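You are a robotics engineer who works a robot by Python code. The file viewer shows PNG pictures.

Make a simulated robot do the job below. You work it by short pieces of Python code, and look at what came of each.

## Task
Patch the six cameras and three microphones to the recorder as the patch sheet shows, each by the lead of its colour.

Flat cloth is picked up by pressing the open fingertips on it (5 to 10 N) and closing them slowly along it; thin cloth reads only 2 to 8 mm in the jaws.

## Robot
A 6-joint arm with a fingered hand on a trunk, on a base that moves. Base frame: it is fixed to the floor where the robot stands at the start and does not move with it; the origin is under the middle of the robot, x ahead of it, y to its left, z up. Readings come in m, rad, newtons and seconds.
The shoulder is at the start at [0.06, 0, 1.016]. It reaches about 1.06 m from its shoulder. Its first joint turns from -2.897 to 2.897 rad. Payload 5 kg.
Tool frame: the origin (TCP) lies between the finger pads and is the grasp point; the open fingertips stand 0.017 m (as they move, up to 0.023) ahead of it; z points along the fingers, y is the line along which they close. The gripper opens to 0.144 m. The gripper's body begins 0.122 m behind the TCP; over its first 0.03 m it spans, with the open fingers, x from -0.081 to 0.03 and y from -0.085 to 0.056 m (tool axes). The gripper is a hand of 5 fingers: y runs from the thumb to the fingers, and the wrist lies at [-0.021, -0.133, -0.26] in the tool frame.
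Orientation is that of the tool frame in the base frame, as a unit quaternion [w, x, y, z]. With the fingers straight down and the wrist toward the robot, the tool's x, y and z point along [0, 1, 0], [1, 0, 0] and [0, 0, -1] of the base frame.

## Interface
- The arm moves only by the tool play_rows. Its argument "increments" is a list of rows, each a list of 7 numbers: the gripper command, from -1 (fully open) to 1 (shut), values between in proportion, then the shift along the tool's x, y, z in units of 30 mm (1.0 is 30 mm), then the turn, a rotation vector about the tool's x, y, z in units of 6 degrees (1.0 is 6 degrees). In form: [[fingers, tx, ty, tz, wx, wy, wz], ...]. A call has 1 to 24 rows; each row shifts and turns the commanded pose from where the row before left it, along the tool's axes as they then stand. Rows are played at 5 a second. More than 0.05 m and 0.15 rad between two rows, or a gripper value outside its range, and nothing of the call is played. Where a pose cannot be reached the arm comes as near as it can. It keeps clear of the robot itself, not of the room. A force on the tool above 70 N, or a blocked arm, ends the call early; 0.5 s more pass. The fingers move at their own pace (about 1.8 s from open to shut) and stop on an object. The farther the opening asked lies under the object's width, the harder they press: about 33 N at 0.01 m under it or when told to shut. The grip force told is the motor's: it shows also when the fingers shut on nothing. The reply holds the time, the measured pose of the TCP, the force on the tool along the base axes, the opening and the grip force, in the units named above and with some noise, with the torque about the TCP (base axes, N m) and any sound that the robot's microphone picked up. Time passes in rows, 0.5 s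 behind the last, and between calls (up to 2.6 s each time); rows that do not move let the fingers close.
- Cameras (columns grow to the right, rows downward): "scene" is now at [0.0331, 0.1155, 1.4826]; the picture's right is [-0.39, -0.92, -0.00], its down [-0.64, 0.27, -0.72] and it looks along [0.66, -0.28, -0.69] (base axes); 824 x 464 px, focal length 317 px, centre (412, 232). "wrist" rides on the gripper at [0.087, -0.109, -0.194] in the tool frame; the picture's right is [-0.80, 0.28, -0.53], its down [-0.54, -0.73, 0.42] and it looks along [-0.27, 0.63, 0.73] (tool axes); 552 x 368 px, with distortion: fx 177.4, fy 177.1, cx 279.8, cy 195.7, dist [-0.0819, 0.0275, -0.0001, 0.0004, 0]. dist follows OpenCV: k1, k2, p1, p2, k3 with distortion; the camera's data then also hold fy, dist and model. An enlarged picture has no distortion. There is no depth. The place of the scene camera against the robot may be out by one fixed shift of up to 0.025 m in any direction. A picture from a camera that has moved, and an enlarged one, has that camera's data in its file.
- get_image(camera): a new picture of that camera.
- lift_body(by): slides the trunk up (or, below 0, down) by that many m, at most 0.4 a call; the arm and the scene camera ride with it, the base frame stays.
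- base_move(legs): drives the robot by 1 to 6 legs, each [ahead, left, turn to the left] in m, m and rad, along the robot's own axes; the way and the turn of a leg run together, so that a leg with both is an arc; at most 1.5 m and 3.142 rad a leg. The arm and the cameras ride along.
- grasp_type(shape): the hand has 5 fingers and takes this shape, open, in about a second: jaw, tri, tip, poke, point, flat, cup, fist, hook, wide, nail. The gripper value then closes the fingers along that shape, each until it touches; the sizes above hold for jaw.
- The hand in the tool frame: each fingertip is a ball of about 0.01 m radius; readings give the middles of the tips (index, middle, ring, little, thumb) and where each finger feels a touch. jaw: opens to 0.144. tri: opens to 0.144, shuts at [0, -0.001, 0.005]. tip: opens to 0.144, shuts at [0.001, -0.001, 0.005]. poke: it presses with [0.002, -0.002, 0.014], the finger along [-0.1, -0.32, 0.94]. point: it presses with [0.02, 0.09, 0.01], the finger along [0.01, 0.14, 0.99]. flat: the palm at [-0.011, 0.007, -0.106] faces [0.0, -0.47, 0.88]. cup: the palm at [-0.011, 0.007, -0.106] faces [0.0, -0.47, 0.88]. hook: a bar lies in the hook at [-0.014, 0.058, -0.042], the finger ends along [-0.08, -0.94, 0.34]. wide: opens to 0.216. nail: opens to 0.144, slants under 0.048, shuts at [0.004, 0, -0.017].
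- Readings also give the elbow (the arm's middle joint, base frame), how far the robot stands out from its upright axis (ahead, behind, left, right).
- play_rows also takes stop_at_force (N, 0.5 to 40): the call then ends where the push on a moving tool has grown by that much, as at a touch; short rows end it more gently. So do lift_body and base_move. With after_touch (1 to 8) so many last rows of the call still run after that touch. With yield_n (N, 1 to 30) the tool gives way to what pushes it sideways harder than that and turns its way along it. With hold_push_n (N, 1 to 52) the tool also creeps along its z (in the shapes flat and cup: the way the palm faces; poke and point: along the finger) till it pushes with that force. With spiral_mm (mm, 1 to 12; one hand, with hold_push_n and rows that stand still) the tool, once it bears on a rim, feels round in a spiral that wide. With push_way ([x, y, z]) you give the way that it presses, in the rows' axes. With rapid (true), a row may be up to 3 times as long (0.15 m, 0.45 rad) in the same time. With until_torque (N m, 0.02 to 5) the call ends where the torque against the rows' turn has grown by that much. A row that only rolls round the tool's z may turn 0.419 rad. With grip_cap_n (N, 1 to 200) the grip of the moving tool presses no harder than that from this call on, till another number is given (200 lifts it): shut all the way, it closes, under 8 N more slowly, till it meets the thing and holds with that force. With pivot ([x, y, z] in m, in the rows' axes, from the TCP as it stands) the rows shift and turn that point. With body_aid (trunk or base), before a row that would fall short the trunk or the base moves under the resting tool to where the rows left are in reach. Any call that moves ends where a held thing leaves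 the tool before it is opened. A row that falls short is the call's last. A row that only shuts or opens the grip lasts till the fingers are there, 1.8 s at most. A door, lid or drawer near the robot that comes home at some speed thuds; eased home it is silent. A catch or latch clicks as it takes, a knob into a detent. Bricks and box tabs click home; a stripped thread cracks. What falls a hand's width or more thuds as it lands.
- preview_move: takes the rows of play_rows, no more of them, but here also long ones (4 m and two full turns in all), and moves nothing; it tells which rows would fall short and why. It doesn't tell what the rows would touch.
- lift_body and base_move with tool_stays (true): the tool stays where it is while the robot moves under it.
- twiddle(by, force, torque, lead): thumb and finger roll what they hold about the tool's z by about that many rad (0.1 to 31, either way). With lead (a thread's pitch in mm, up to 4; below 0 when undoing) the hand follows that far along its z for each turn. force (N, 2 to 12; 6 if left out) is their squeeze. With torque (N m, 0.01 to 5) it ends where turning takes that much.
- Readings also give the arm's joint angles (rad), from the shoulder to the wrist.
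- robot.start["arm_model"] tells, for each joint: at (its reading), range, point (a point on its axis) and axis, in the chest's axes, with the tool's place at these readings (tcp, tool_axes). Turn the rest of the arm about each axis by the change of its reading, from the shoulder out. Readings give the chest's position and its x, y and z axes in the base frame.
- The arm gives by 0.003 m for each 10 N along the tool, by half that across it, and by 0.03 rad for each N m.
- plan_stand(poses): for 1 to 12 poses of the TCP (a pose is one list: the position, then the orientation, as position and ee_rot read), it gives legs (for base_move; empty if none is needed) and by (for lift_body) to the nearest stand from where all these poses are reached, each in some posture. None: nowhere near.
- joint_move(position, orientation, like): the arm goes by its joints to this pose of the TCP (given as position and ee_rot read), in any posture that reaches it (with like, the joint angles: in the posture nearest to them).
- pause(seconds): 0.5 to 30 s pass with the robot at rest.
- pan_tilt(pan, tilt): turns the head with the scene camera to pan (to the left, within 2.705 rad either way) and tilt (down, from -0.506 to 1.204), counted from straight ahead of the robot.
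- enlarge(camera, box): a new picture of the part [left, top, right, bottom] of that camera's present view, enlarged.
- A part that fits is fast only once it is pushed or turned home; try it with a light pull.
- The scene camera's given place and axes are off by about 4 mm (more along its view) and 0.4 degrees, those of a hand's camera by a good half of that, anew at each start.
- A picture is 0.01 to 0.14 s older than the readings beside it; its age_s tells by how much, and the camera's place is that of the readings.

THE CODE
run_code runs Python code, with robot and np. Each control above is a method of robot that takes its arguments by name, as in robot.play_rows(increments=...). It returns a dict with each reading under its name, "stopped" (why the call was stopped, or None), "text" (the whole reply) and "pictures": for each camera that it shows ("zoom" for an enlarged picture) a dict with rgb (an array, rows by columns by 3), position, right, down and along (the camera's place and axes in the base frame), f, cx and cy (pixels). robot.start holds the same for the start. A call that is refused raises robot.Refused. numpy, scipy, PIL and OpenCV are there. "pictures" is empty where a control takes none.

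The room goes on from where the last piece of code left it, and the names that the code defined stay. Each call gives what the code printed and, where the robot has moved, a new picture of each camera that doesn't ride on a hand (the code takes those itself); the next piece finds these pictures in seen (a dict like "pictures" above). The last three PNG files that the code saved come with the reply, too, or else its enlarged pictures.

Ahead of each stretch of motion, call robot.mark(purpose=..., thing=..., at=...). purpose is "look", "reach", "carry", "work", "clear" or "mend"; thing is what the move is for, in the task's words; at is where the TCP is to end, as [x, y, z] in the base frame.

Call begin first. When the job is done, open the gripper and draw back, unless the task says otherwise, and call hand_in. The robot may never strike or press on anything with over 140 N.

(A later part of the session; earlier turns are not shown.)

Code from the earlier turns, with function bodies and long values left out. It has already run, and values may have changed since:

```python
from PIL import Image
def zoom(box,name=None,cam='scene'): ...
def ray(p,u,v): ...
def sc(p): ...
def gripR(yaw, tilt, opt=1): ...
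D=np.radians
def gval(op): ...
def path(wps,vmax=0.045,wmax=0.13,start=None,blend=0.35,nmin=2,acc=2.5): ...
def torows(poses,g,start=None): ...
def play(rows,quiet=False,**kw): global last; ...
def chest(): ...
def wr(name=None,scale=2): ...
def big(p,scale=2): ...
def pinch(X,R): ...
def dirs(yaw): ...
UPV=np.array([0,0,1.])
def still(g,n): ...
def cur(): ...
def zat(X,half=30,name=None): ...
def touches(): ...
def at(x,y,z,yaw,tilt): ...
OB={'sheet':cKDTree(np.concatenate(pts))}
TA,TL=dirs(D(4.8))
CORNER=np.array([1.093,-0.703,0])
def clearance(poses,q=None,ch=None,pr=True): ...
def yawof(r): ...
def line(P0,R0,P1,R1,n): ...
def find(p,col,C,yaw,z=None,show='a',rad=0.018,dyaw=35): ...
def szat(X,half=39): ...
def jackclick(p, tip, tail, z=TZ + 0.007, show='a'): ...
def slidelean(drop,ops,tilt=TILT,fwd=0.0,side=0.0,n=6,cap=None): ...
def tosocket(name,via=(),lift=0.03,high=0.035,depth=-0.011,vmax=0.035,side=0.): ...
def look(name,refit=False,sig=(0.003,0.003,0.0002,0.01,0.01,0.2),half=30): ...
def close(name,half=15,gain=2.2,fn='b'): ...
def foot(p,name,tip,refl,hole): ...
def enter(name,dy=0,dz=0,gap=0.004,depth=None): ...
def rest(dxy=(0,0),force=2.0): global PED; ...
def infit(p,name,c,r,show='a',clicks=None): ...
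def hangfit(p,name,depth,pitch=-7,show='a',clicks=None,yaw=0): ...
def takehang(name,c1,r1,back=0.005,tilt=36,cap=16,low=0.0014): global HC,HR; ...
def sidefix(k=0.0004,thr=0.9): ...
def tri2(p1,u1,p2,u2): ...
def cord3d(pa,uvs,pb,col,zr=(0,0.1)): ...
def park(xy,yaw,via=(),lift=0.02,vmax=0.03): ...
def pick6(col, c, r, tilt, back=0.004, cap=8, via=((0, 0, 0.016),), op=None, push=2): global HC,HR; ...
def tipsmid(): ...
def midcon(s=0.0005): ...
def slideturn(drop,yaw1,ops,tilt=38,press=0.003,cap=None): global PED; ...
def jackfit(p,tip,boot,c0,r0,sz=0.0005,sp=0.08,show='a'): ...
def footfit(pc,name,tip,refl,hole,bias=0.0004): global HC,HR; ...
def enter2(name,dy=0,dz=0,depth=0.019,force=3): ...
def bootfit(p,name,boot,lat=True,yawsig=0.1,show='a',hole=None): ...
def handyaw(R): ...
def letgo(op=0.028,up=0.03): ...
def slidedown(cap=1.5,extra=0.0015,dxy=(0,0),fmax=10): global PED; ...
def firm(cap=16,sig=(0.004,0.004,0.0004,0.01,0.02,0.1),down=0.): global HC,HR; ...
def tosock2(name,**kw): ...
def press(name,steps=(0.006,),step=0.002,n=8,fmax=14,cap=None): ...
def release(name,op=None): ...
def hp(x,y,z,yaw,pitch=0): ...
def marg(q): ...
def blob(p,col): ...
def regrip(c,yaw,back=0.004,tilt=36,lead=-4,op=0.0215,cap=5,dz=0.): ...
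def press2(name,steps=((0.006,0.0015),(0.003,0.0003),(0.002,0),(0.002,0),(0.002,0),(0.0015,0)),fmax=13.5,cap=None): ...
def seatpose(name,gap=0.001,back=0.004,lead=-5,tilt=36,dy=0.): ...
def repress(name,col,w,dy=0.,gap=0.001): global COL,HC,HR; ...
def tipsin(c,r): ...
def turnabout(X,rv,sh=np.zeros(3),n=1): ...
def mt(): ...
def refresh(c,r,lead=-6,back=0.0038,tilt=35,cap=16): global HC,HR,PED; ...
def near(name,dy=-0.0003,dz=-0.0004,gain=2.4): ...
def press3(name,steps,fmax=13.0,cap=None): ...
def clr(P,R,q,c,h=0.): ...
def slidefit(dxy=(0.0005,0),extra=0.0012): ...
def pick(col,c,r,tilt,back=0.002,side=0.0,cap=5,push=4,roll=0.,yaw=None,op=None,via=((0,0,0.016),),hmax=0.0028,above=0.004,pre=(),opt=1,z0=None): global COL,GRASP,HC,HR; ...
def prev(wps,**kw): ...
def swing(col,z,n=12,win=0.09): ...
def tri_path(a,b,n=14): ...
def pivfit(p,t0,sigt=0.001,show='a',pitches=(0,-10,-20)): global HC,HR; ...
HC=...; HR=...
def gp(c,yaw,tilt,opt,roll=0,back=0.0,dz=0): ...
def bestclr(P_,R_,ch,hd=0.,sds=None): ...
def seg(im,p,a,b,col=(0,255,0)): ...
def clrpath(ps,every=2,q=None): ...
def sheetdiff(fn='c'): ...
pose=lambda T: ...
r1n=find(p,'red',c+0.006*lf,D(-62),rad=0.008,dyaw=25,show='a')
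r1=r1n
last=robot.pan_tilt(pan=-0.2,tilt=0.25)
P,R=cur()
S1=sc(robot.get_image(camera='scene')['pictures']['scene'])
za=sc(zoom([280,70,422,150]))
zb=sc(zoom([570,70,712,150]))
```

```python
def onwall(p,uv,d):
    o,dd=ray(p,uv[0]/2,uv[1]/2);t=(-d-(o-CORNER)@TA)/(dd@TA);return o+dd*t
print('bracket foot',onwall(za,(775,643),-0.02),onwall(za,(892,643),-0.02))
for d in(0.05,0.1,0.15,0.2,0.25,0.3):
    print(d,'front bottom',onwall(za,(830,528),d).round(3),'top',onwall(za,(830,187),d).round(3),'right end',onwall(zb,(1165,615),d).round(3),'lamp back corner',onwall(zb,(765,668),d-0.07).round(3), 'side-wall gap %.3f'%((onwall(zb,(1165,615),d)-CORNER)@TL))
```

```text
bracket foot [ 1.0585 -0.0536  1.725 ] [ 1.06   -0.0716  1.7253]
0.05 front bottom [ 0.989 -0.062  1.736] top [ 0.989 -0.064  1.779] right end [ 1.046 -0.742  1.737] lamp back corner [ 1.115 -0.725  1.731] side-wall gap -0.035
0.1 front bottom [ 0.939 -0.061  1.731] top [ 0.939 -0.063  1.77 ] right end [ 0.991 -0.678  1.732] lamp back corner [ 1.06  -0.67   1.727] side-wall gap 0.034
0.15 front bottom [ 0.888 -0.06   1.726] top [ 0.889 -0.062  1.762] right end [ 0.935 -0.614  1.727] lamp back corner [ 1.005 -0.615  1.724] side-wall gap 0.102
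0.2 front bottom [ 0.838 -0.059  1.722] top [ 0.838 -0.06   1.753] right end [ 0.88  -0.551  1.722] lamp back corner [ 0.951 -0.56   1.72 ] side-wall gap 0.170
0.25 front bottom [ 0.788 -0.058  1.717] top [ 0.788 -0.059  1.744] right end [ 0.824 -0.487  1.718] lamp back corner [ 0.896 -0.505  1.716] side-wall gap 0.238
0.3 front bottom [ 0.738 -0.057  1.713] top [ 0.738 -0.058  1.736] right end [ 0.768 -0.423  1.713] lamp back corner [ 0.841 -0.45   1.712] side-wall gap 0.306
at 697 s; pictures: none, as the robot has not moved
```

```python
from scipy.spatial import cKDTree
g_=np.array([[*(CORNER-TA*d+TL*l)[:2],z] for d in np.arange(0,0.2,0.01) for l in np.arange(0.03,1.7,0.01) for z in(1.715,1.74,1.78)]);OB['lamp']=cKDTree(g_)
for yw,tl in((-20,75),(-10,75),(-10,82),(0,80)):
    wps=[(np.array([1.005,-0.612,0.94]),gripR(D(-45),D(37))),(np.array([0.996,-0.595,1.08]),gripR(D(-44),D(37))),(np.array([0.975,-0.54,1.25]),gripR(D(-40),D(43))),at(0.975,-0.44,1.45,(yw-42)/2,66),at(0.96,-0.33,1.63,yw,tl),at(0.93,-0.13,1.645,yw,tl)]
    ps=path(wps,vmax=0.03)
    best,we,q=clearance(ps,pr=False);print(yw,tl,round(we,4),q.round(2),{k:v for k,v in best.items() if v[0]<0.06})
yw,tl=-10,80
wps=[(np.array([1.005,-0.612,0.94]),gripR(D(-45),D(37))),(np.array([0.996,-0.595,1.08]),gripR(D(-44),D(37))),(np.array([0.975,-0.54,1.25]),gripR(D(-40),D(43))),at(0.975,-0.44,1.45,(yw-42)/2,66),at(0.96,-0.33,1.63,yw,tl),at(0.93,-0.13,1.645,yw,tl)]
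ps=path(wps,vmax=0.045);clrpath(ps);r=robot.preview_move(increments=torows(ps[1::2],1));print(r['text'][:400])
```

```text
-20 75 0.0 [-0.75 -0.06  0.    1.33 -2.26  2.29  1.89] {'sheet': (0.018, 'lMCP', 7), 'lamp': (-0.021, 'camera', 25), 'backwall': (0.001, 'camera', 0), 'table': (0.03, 'iDIP', 0)}
-10 75 0.0 [-0.74 -0.2   0.    1.46 -2.04  2.01  2.02] {'sheet': (0.018, 'lMCP', 7), 'lamp': (-0.003, 'camera', 24), 'backwall': (0.001, 'camera', 0), 'table': (0.03, 'iDIP', 0)}
-10 82 0.0 [-0.75 -0.24  0.    1.58 -2.1   1.95  2.2 ] {'sheet': (0.018, 'lMCP', 7), 'lamp': (0.01, 'camera', 24), 'backwall': (0.001, 'camera', 0), 'table': (0.03, 'iDIP', 0)}
0 80 0.0 [-0.7  -0.36  0.    1.66 -1.89  1.69  2.23] {'sheet': (0.018, 'lMCP', 7), 'lamp': (0.022, 'thenar', 35), 'backwall': (0.001, 'camera', 0), 'table': (0.03, 'iDIP', 0)}
0 [ 1.01  -0.623  0.893] [ 0.38  0.86  0.    1.59 -1.52  1.08  2.85] e0.0000 {'sheet': (0.031, 'rMCP'), 'backwall': (0.007, 'camera')}
2 [ 1.003 -0.608  0.971] [ 0.36  0.67  0.    1.69 -1.47  1.1   2.74] e0.0000 {'backwall': (0.016, 'camera')}
4 [ 0.997 -0.597  1.057] [ 0.35  0.5   0.    1.72 -1.41  1.17  2.56] e0.0000 {'sheet': (0.026, 'palm'), 'backwall': (0.023, 'camera')}
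6 [ 0.988 -0.575  1.141] [ 0.32  0.33  0.    1.76 -1.39  1.25  2.45] e0.0000 {'sheet': (0.047, 'lPIP'), 'backwall': (0.038, 'camera')}
8 [ 0.979 -0.548  1.224] [ 0.27  0.17  0.    1.78 -1.4   1.31  2.35] e0.0000 {}
10 [ 0.975 -0.513  1.304] [ 0.21  0.01  0.    1.83 -1.45  1.32  2.35] e0.0000 {}
12 [ 0.975 -0.474  1.382] [ 0.13 -0.13  0.    1.87 -1.52  1.3   2.4 ] e0.0000 {}
14 [ 0.973 -0.433  1.459] [ 0.05 -0.25  0.    1.88 -1.58  1.27  2.42] e0.0000 {}
16 [ 0.968 -0.389  1.534] [-0.03 -0.34  0.    1.84 -1.59  1.24  2.39] e0.0000 {'lamp': (0.011, 'camera')}
18 [ 0.961 -0.339  1.603] [-0.12 -0.39  0.    1.77 -1.6   1.24  2.34] e0.0000 {'lamp': (0.022, 'camera')}
20 [ 0.951 -0.268  1.634] [-0.34 -0.38  0.    1.71 -1.74  1.45  2.3 ] e0.0000 {'lamp': (0.029, 'thenar')}
22 [ 0.938 -0.182  1.641] [-0.61 -0.3   0.    1.62 -1.96  1.79  2.22] e0.0000 {'lamp': (0.023, 'thenar')}
24 [ 0.93  -0.13   1.645] [-0.75 -0.23  0.    1.55 -2.08  1.97  2.15] e0.0000 {'lamp': (0.019, 'thenar')}
every row is in reach
fingertips at the last pose, as now bent (base frame): [[0.931, -0.168, 1.645], [0.847, -0.132, 1.646], [0.834, -0.126, 1.624], [0.824, -0.123, 1.609], [0.936, -0.13, 1.644]]
at 697 s; pictures: scene
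```

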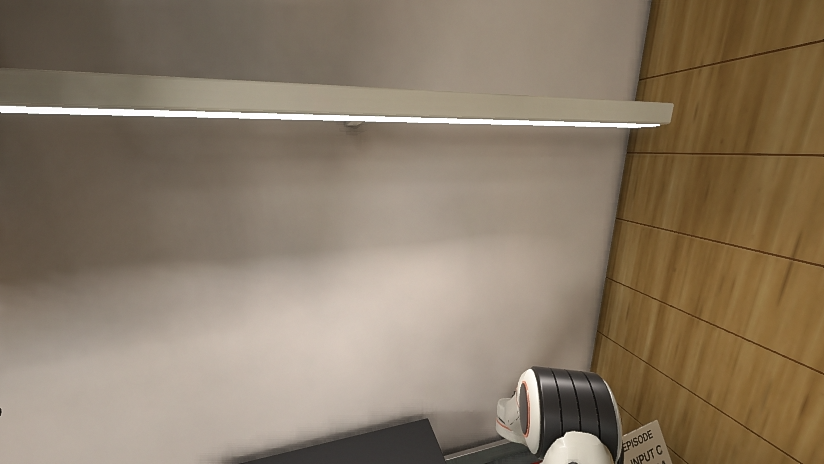

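```python
last=robot.pan_tilt(pan=-0.401,tilt=0.766)
robot.mark(purpose='carry',thing='red lead, lifted out from behind the patch sheet',at=[0.935,-0.33,1.63])
wps=[(np.array([1.005,-0.614,0.93]),gripR(D(-45),D(37))),(np.array([0.997,-0.597,1.08]),gripR(D(-44),D(37))),(np.array([0.975,-0.55,1.25]),gripR(D(-38),D(46)))]
ps=path(wps,vmax=0.024);m,q=clrpath(ps,every=0);print(m)
r_=play(torows(ps,1));touches()
wr();wr('a');sheetdiff();None
```

```text
{'sheet': (0.018, 'lMCP', 9), 'panel': (0.124, 'fore0.2', 0), 'lamp': (0.222, 'fore0.3', 17), 'backwall': (0.006, 'camera', 0), 'sidewall': (0.063, 'iDIP', 0)}
t 699.3 | position [1.0039, -0.6148, 0.9339] | ee_rot [0.122, 0.877, -0.363, 0.291] | ft_force [-0.4, 0.5, -0.4] | ft_torque [0.0, 0.02, 0.01] | opening 0.0072 | finger_force 0.0 | joint angles [0.372, 0.75, 0.0, 1.662, -1.503, 1.077, 2.801]
   > joints allow a turn about the tool's z of: [1.571, -1.222]
   > stopped in row 5: the held thing left the tool; the commanded pose is now the measured one
   tips [0.0014, 0.0145, 0.0064] [0.0001, -0.015, 0.0039] stopped: stopped in row 5: the held thing left the tool; the commanded pose is now the measured one
   tips [[0.9971, -0.6286, 0.9297], [1.0162, -0.6059, 0.9308]] touch []
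at 699 s; pictures: scene, a.png, c.png
```

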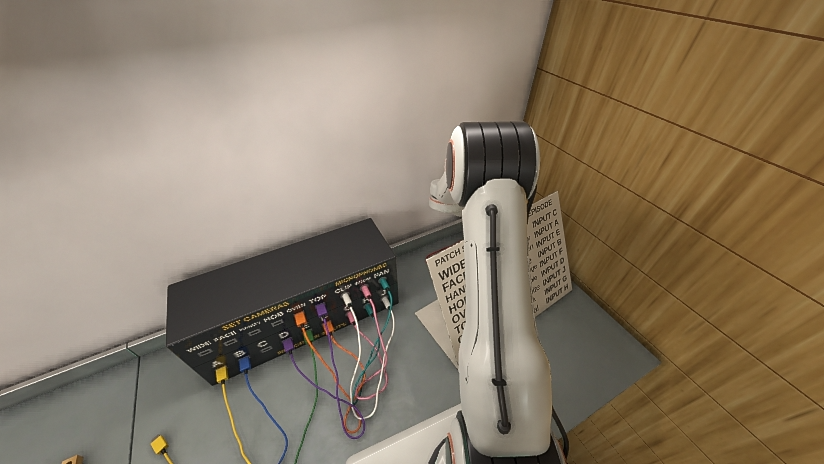

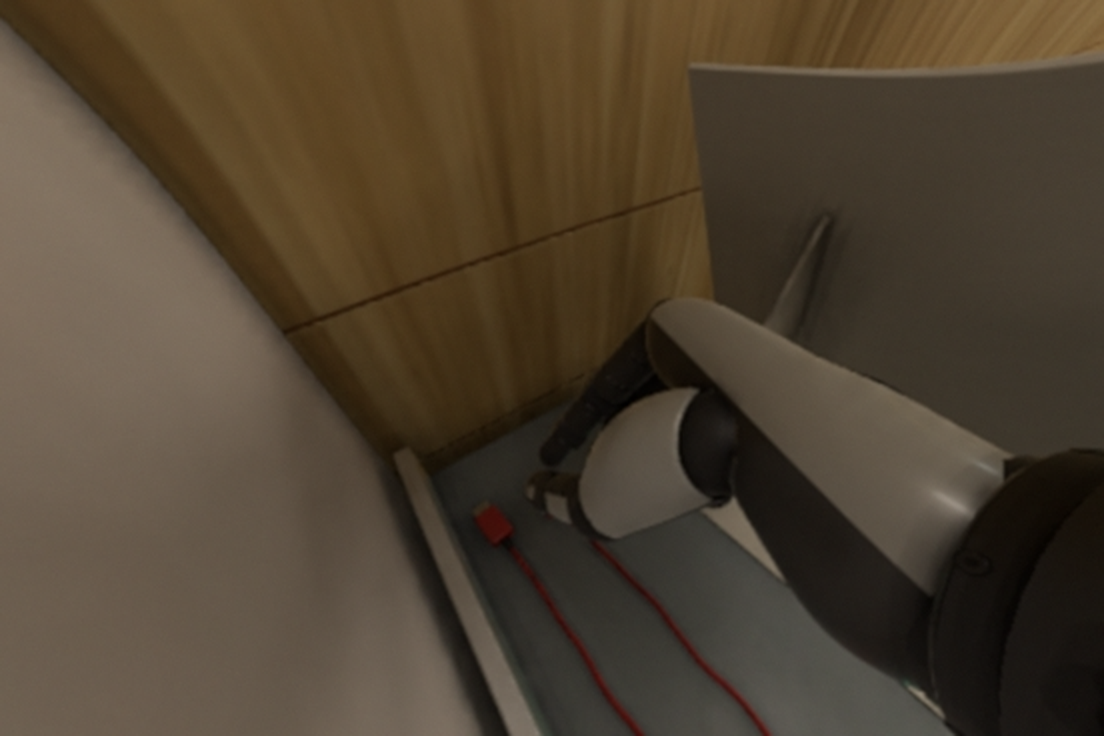

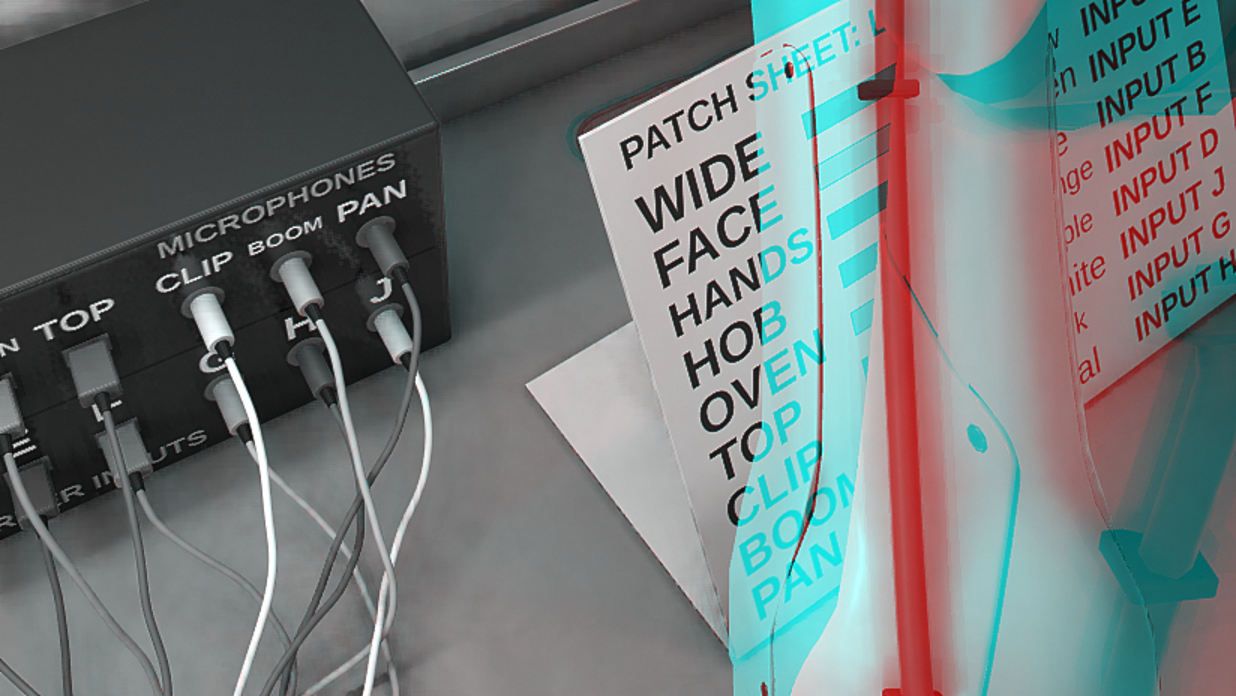

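```python
robot.mark(purpose='mend',thing='red plug that slipped back onto the table',at=[1.006,-0.605,0.905])
Rg=gripR(D(-45),D(37));ps=line(*cur(),np.array([1.006,-0.603,0.905]),Rg,3);m,q=clrpath(ps,every=0);print(m)
if min(v[0] for v in m.values())>0.004:
    r_=play(torows(ps,gval(0.034))+still(gval(0.034),1),quiet=True)
    wr();wr();p=zat(np.array([1.012,-0.622,0.866]),36);Image.fromarray(np.clip(big(p)*1.6,0,255).astype(np.uint8)).save('b.png')
    r1n=find(p,'red',np.array([1.012,-0.622,0.866]),D(-55),rad=0.018,dyaw=35,show='a')
```

```text
{'sheet': (0.039, 'fore0.3', 2), 'panel': (0.111, 'wrist', 2), 'lamp': (0.262, 'fore1.0', 0), 'backwall': (0.012, 'camera', 2), 'sidewall': (0.076, 'iDIP', 0)}
   coarse score 0.87 moved mm [-3.8 -7.1  0. ]
red centre [ 1.0083 -0.6292  0.866 ] yaw,pitch(down+),roll [-72.6  -0.   -0. ] n [310] rms mm [0.16] moved mm [0.1 0.1 0. ]
at 700 s; pictures: scene, b.png, a.png
```

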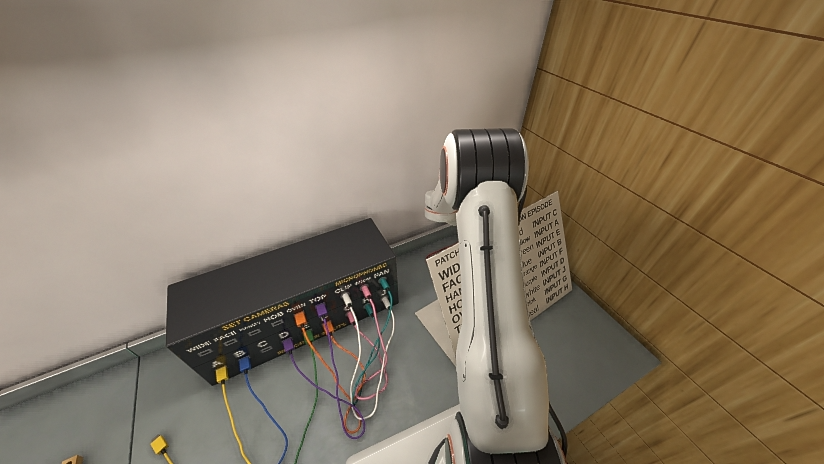

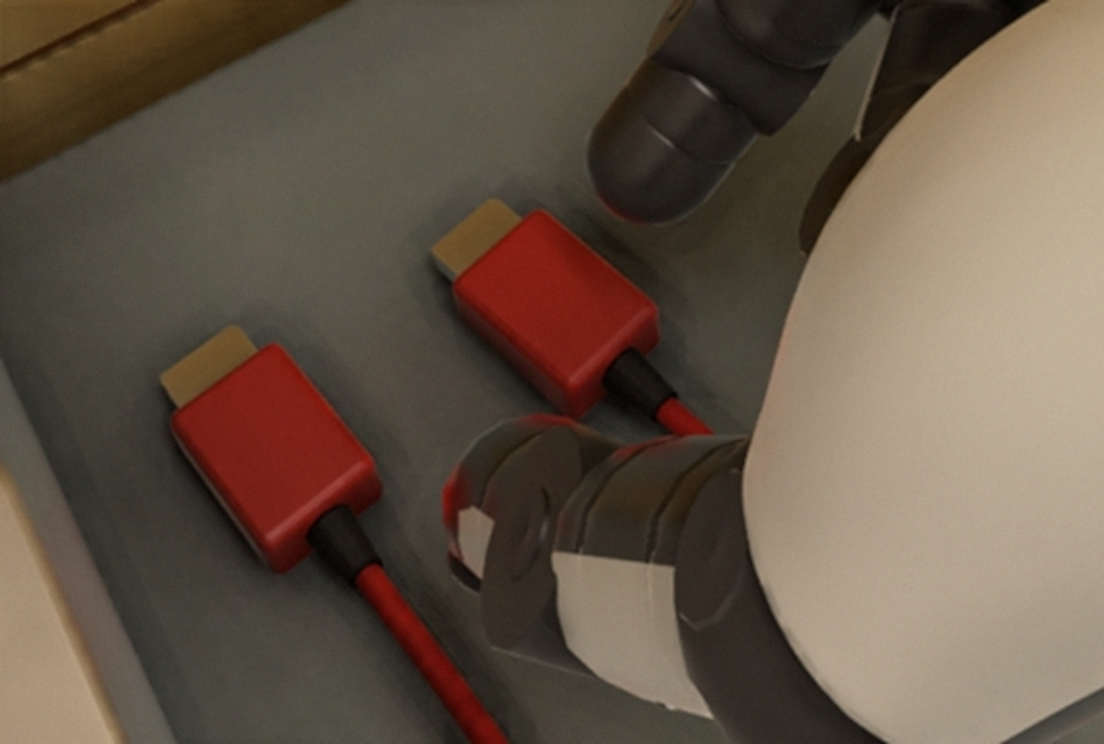

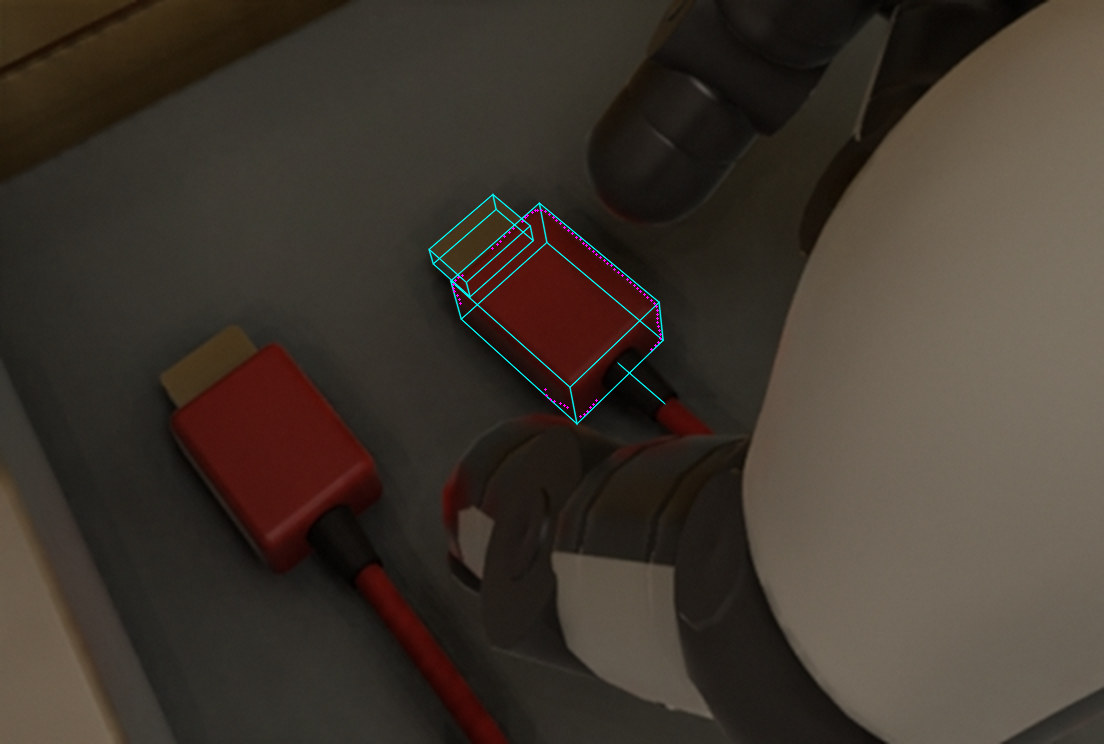

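```python
r1=r1n;q0=np.array(last['joint angles']);ch=chest()
for x,y in((1.008,-0.629),(0.995,-0.61),(0.985,-0.596),(0.975,-0.60),(0.975,-0.58),(0.965,-0.57),(0.975,-0.63),(0.96,-0.62)):
    s=''
    for yw in(-45,-52,-58,-64,-70,-76):
        P_,R_=gp(np.array([x,y]),D(yw),D(35),1);q,e,o,pts=clr(P_,R_,q0,*ch)
        s+=' | %3.0f %3.0f j7 %.2f'%(o['sheet'][0]*1000,o['backwall'][0]*1000,q[6])
    print(x,y,s)
E0,E1=np.array([0.804,-0.2605,1.124]),np.array([0.885,-0.673,1.124])
pe=zat(E1*0.75+E0*0.25,110);im=np.clip(big(pe)*1.8,0,255).astype(np.uint8);seg(im,pe,E0,E1,(255,0,255));Image.fromarray(im).save('a.png')
```

```text
1.008 -0.629  |  19  11 j7 2.83 |  27  -2 j7 2.78 |  35 -13 j7 2.74 |  41 -28 j7 2.70 |  44 -49 j7 2.65 |  40 -70 j7 2.60
0.995 -0.61  |  18  22 j7 2.89 |  25   9 j7 2.83 |  31  -1 j7 2.79 |  37 -17 j7 2.75 |  40 -38 j7 2.71 |  40 -58 j7 2.67
0.985 -0.596  |  19  31 j7 2.92 |  27  18 j7 2.87 |  30   8 j7 2.83 |  29  -8 j7 2.79 |  30 -29 j7 2.75 |  31 -49 j7 2.71
0.975 -0.6  |  10  41 j7 2.95 |  18  28 j7 2.89 |  21  18 j7 2.85 |  20   2 j7 2.81 |  20 -19 j7 2.77 |  22 -39 j7 2.74
0.975 -0.58  |  16  40 j7 2.96 |  21  27 j7 2.91 |  22  16 j7 2.87 |  23   1 j7 2.83 |  26 -21 j7 2.80 |  29 -41 j7 2.76
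0.965 -0.57  |  13  49 j7 3.00 |  16  36 j7 2.94 |  18  25 j7 2.90 |  22  10 j7 2.86 |  24 -11 j7 2.83 |  26 -32 j7 2.80
0.975 -0.63  |  -8  44 j7 2.91 |   2  31 j7 2.86 |   6  20 j7 2.82 |  12   5 j7 2.78 |  19 -16 j7 2.74 |  25 -37 j7 2.70
0.96 -0.62  | -11  58 j7 2.96 |  -4  45 j7 2.90 |   2  35 j7 2.86 |   7  19 j7 2.82 |  10  -2 j7 2.78 |  11 -23 j7 2.75
at 700 s; pictures: a.png
```

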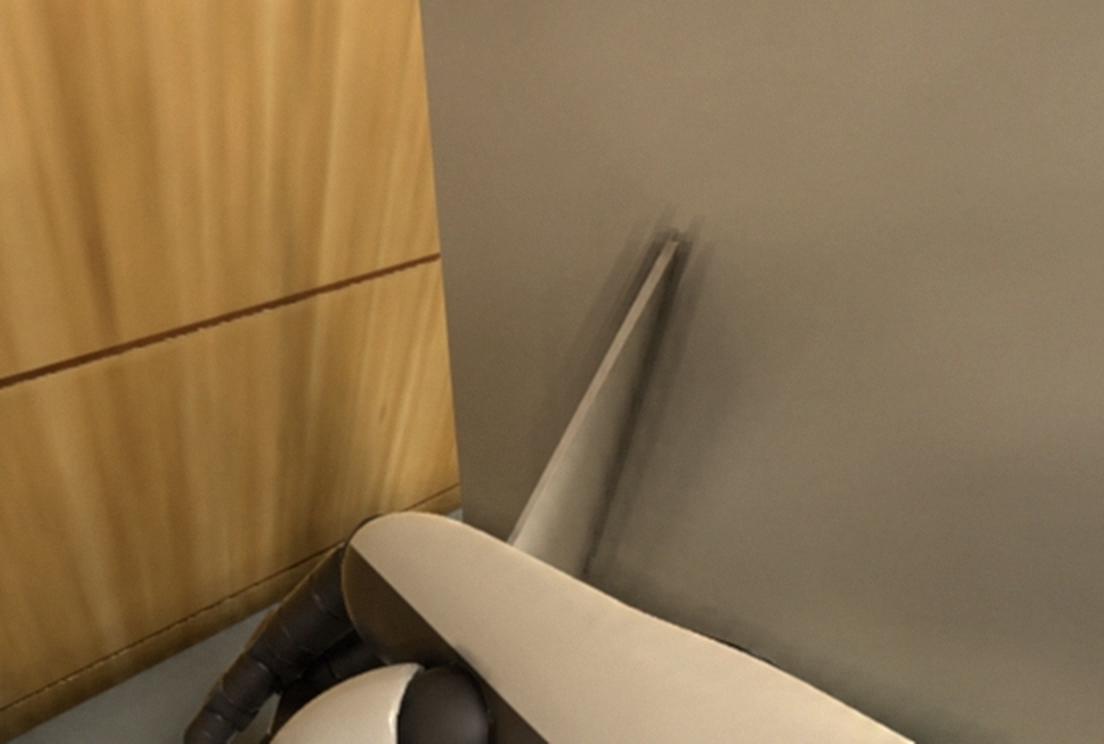

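```python
pick('red',*r1,D(35),back=0.0,cap=4,op=0.030,yaw=D(-48),via=((0,0,0.014),),above=0.002,hmax=0.0035)
P,R=cur();tipsin(P+R@HC,R@HR)
tg=gp(np.array([0.972,-0.578]),D(-47),D(35),1,dz=0.0022)
ps=path([(P+0.0018*UPV,R),tg],vmax=0.014,acc=1.5);m,q=clrpath(ps,every=0);print(m,q)
robot.mark(purpose='mend',thing='red plug, slid to where the hand can grip it squarely',at=list(map(float,tg[0])))
r_=play(torows(ps,1));touches();wr();wr('b')
p=zat(np.array([0.972,-0.578,0.866]),32);P,R=cur();r1n=find(p,'red',P+R@HC,yawof(R@HR),rad=0.008,dyaw=20,show='a');tipsin(*r1n)
```

```text
ikerr 0.0000 maxdj 0.04 q [ 0.39  0.89  0.    1.55 -1.47  1.09  2.81] j2min 0.82 {'sheet': (0.024, 'rMCP', 3), 'backwall': (-0.0, 'camera', 3), 'table': (0.022, 'iDIP', 3)}
   tips [[0.9892, -0.6449, 0.8738], [1.0271, -0.6102, 0.8761]] touch [(4, [1.028, -0.6085, 0.8602])]
   pinch height 0.0150 xy error [0.5 1.7]
   tips [[0.9955, -0.6396, 0.8735], [1.0231, -0.6134, 0.876]] touch [(0, [1.0024, -0.6358, 0.8733]), (4, [1.0188, -0.6162, 0.8702])]
   grip 4.1 [0.0005, 0.0167, 0.0064] [0.0011, -0.0214, 0.0039]
red centre [ 1.0098 -0.628   0.8664] yaw,pitch(down+),roll [-64.1   0.3  -0.5] n [268] rms mm [0.24] moved mm [-0.7  1.7  0.4]
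   tips mid in plug [-1.1  0.   7.6]
   tips in plug (index, thumb) [[4.7, -18.1, 6.2], [-7.0, 18.2, 9.0]] grip 4.1
{'sheet': (0.02, 'fore0.3', 5), 'panel': (0.084, 'wrist', 5), 'lamp': (0.263, 'fore1.0', 5), 'backwall': (0.009, 'camera', 0), 'sidewall': (0.067, 'iDIP', 0)} [ 0.3281  0.7861  0.      1.7677 -1.5181  1.0702  2.9508]
t 706.0 | position [0.9688, -0.5775, 0.8792] | ee_rot [0.121, 0.873, -0.382, 0.276] | ft_force [0.5, -0.3, 1.2] | ft_torque [-0.01, -0.01, 0.02] | opening 0.0174 | finger_force 2.8 | joint angles [0.328, 0.789, 0.0, 1.763, -1.518, 1.073, 2.953]
   > touch: [[0.001, 0.0087, 0.0084], -, -, -, [-0.0034, -0.0123, 0.0057]]
   > joints allow a turn about the tool's z of: [1.222, -1.222]
   tips [0.0005, 0.0167, 0.0064] [0.0001, -0.0214, 0.0042] stopped: None
   tips [[0.9593, -0.5918, 0.8743], [0.9862, -0.5648, 0.8758]] touch [(0, [0.9662, -0.5876, 0.8729]), (4, [0.9782, -0.5695, 0.8726])]
   coarse score 0.70 moved mm [-1.  -1.6  0. ]
red centre [ 0.9733 -0.5802  0.866 ] yaw,pitch(down+),roll [-57.3   0.   -0. ] n [380] rms mm [0.24] moved mm [0.  0.7 0. ]
   tips in plug (index, thumb) [[1.9, -17.4, 8.0], [-6.3, 19.8, 9.6]] grip 2.8
at 706 s; pictures: scene, b.png, a.png
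```

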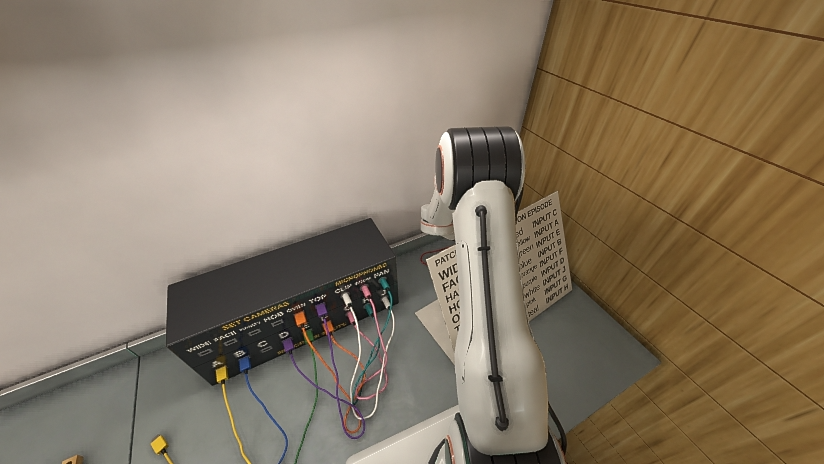

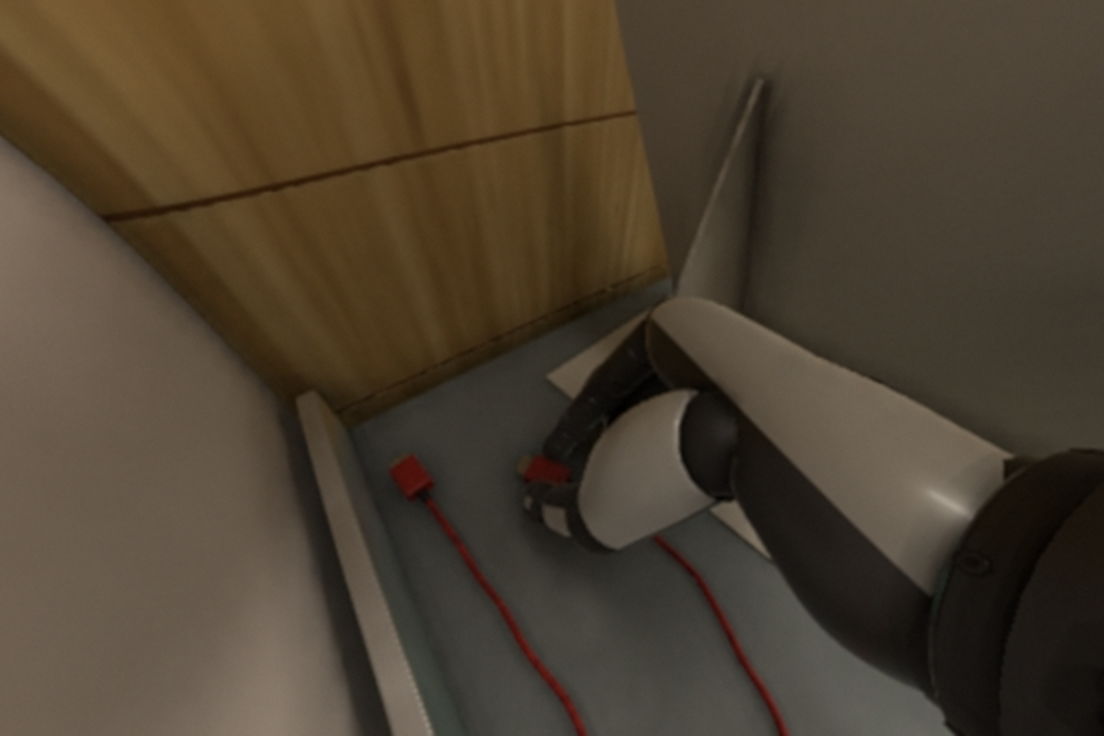

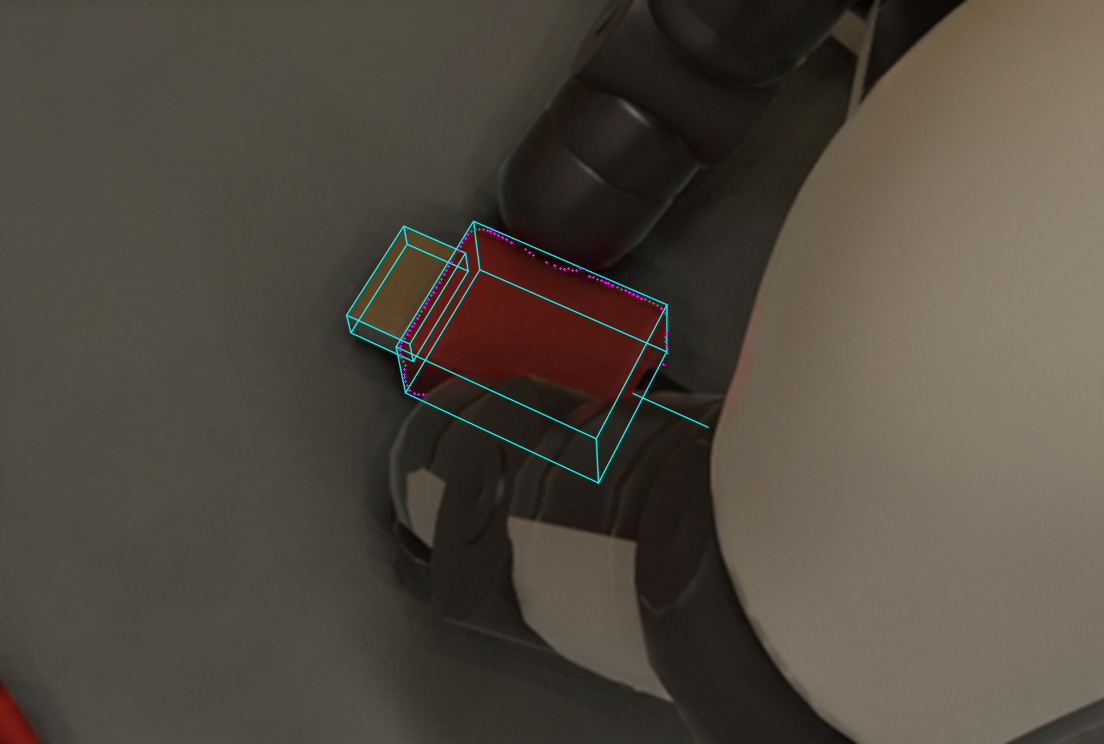

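```python
r1=r1n;tg=gp(r1[0],D(-59),D(33),1,back=0.002,dz=0.004)
ps=line(*cur(),*tg,3);m,q=clrpath(ps,every=0);print(m,q)
play(still(gval(0.027),1)+torows(ps,gval(0.027)),quiet=True);touches();wr();wr()
p=zat(r1[0],30);r1n=find(p,'red',r1[0],yawof(r1[1]),rad=0.006,dyaw=15,show='a')
# top edge from scene camera
s1=szat(E1*0.93+E0*0.07,30);im=big(s1);seg(im,s1,E0,E1,(255,0,255));Image.fromarray(im).save('b.png')
s0=szat(E0*0.93+E1*0.07,30);im=big(s0);seg(im,s0,E0,E1,(255,0,255));Image.fromarray(im).save('c.png')
```

```text
{'sheet': (0.02, 'iPIP', 0), 'panel': (0.087, 'wrist', 0), 'lamp': (0.267, 'fore1.0', 0), 'backwall': (0.014, 'camera', 2), 'sidewall': (0.116, 'iDIP', 0)} [ 0.3131  0.8629  0.      1.584  -1.3469  1.2721  2.8036]
   tips [[0.9503, -0.5928, 0.8748], [0.9915, -0.5675, 0.8773]] touch []
   coarse score 0.86 moved mm [-1.4 -0.7  0. ]
red centre [ 0.9723 -0.5808  0.866 ] yaw,pitch(down+),roll [-57.8   0.   -0. ] n [521] rms mm [0.16] moved mm [0.2 0.4 0. ]
at 708 s; pictures: scene, a.png, b.png, c.png
```

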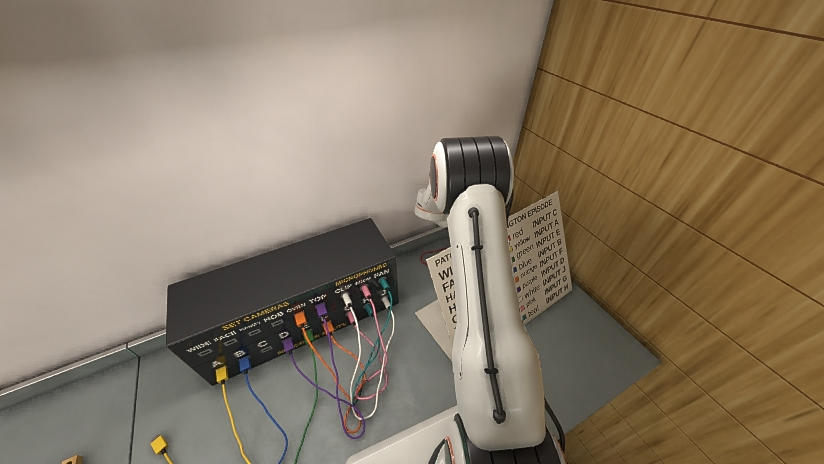

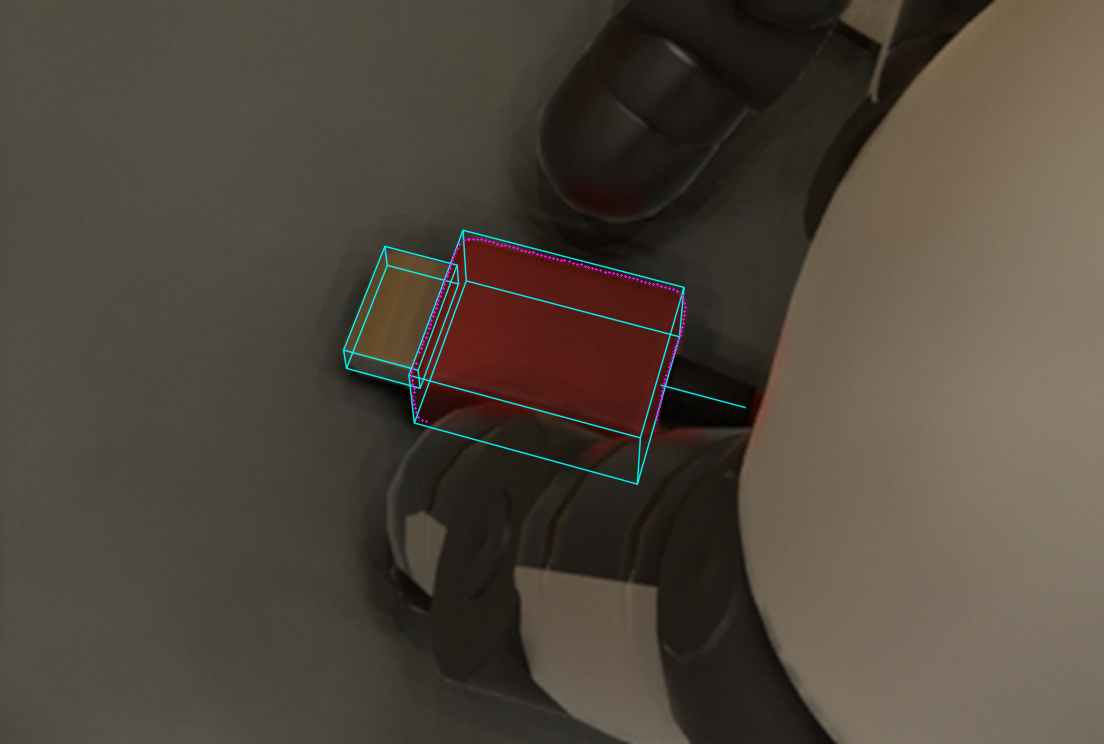

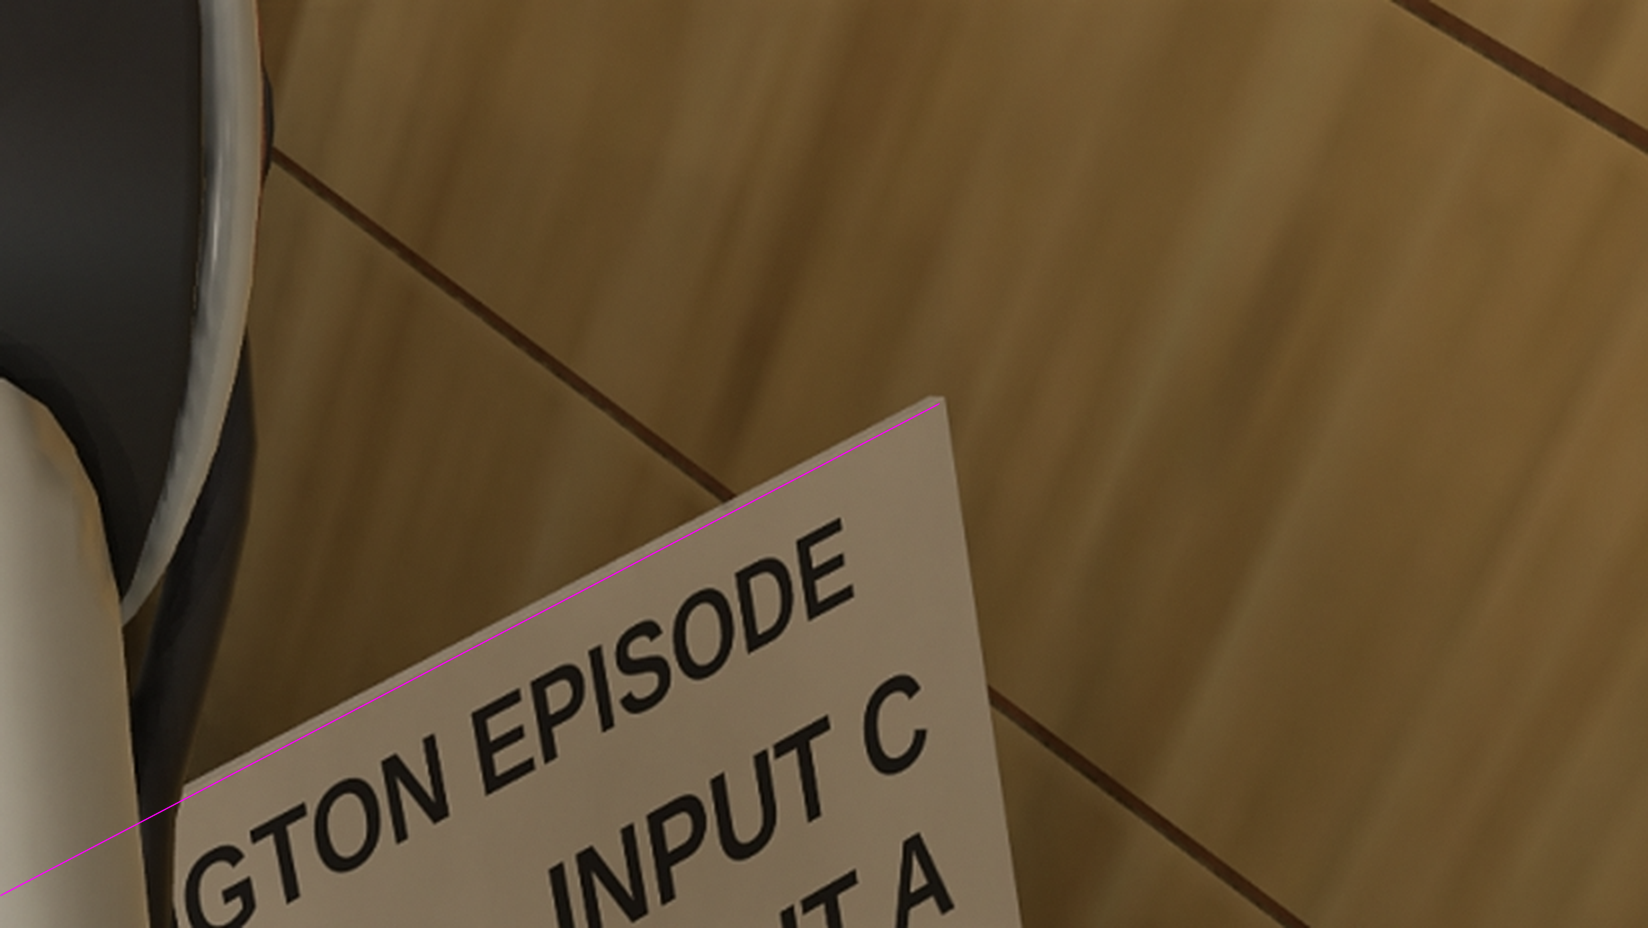

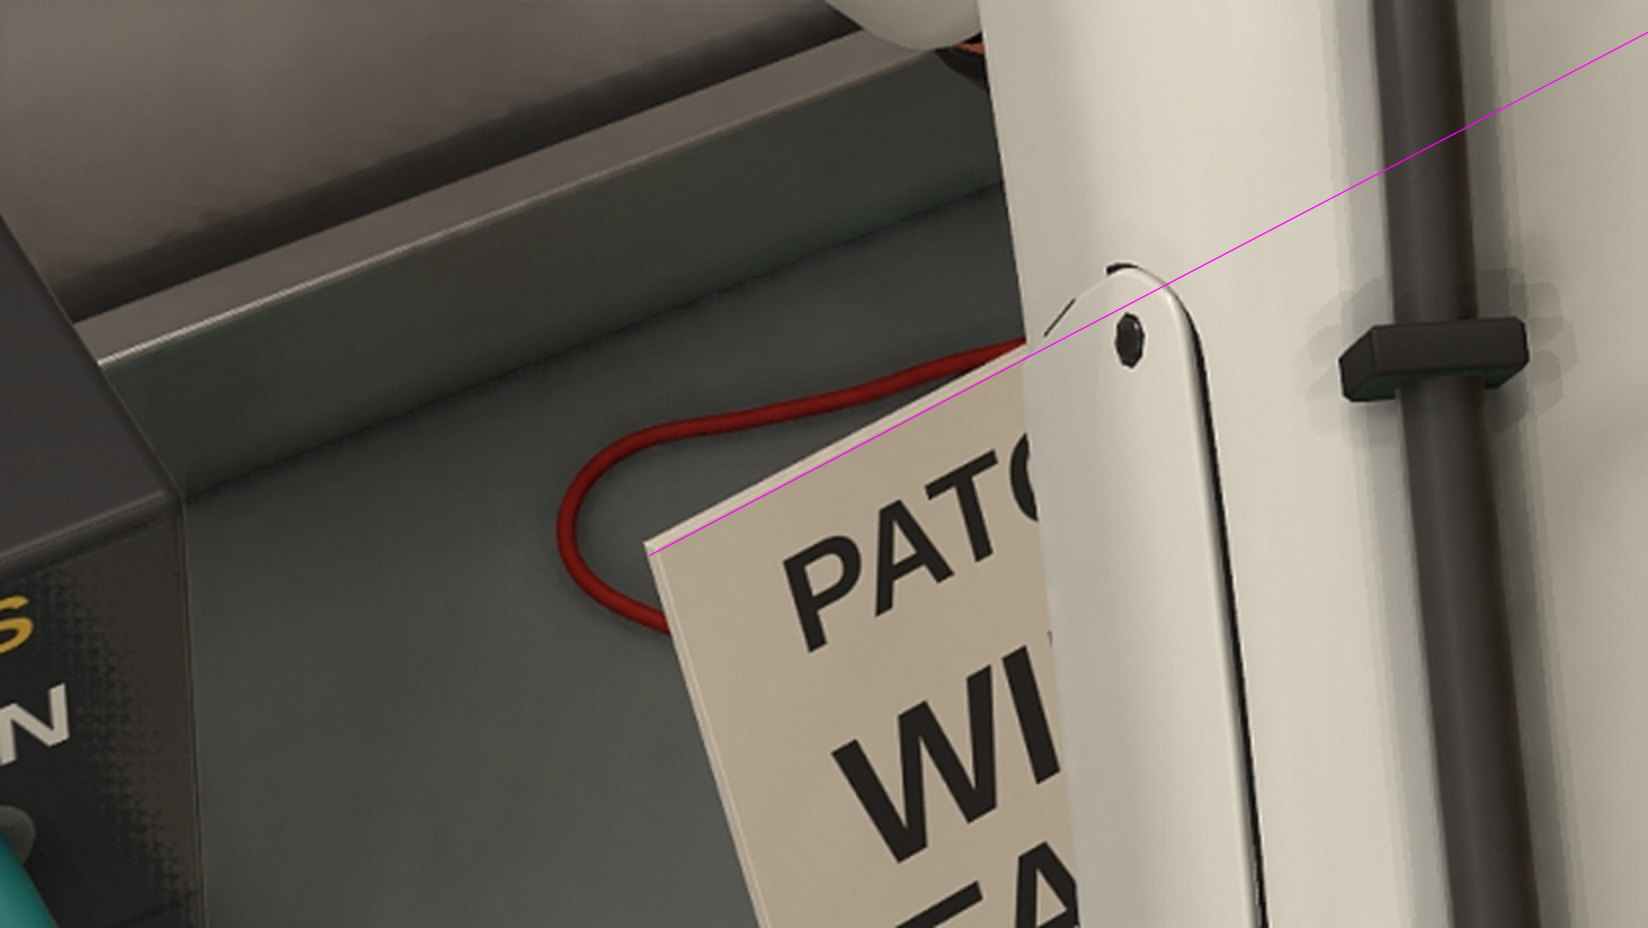

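```python
r1=r1n;ed=(E1-E0)/np.linalg.norm(E1-E0);ey=np.arctan2(ed[1],ed[0]);Xe=E0+ed*0.245+dirs(ey)[1]*0.001;print(Xe,np.degrees(ey))
st=gp(r1[0],D(-59),D(33),1,back=0.003)
def liftwps(st,end): return [(st[0]+np.array([0.002,0,0.04]),st[1]),(np.array([0.982,-0.57,1.03]),gripR(D(-58),D(33))),(np.array([0.972,-0.555,1.13]),gripR(D(-60),D(33))),(np.array([0.925,-0.52,1.175]),gripR(D(-70),D(33))),(end[0]+np.array([0.004,0.001,0.022]),end[1]),end]
end=pinch(Xe+UPV*(0.006+0.008+0.005),gripR(ey-D(1),D(33)))
ps=path(liftwps(st,end),start=st,vmax=0.026);print(len(ps));clrpath(ps);None
```

```text
[ 0.8522 -0.5007  1.124 ] -78.8905417936402
18
0 [ 0.969 -0.576  0.888] [ 0.31  0.85  0.    1.59 -1.35  1.28  2.8 ] e0.0000 {'sheet': (0.024, 'iPIP'), 'backwall': (0.015, 'camera')}
2 [ 0.972 -0.575  0.934] [ 0.31  0.76  0.    1.6  -1.33  1.33  2.71] e0.0000 {'sheet': (0.045, 'iPIP'), 'backwall': (0.012, 'camera')}
4 [ 0.977 -0.572  0.986] [ 0.3   0.68  0.    1.6  -1.32  1.39  2.6 ] e0.0000 {'backwall': (0.007, 'camera')}
6 [ 0.98  -0.568  1.037] [ 0.3   0.6   0.    1.58 -1.32  1.47  2.5 ] e0.0000 {'sheet': (0.042, 'lMCP'), 'backwall': (0.004, 'camera')}
8 [ 0.976 -0.561  1.088] [ 0.29  0.53  0.    1.55 -1.33  1.57  2.4 ] e0.0000 {'sheet': (0.033, 'lMCP'), 'backwall': (0.006, 'camera')}
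10 [ 0.964 -0.55   1.135] [ 0.27  0.47  0.    1.53 -1.35  1.7   2.31] e0.0000 {'backwall': (0.012, 'wrist')}
12 [ 0.932 -0.526  1.166] [ 0.25  0.4   0.    1.54 -1.38  1.87  2.29] e0.0000 {'backwall': (0.019, 'wrist')}
14 [ 0.887 -0.507  1.172] [ 0.24  0.34  0.    1.63 -1.38  1.97  2.33] e0.0000 {'sheet': (0.035, 'itip'), 'backwall': (0.04, 'wrist')}
16 [ 0.852 -0.497  1.157] [ 0.24  0.3   0.    1.72 -1.35  1.98  2.42] e0.0000 {'sheet': (0.023, 'itip')}
17 [ 0.851 -0.498  1.147] [ 0.24  0.3   0.    1.74 -1.33  1.95  2.45] e0.0000 {'sheet': (0.016, 'itip')}
at 708 s; pictures: none, as the robot has not moved
```

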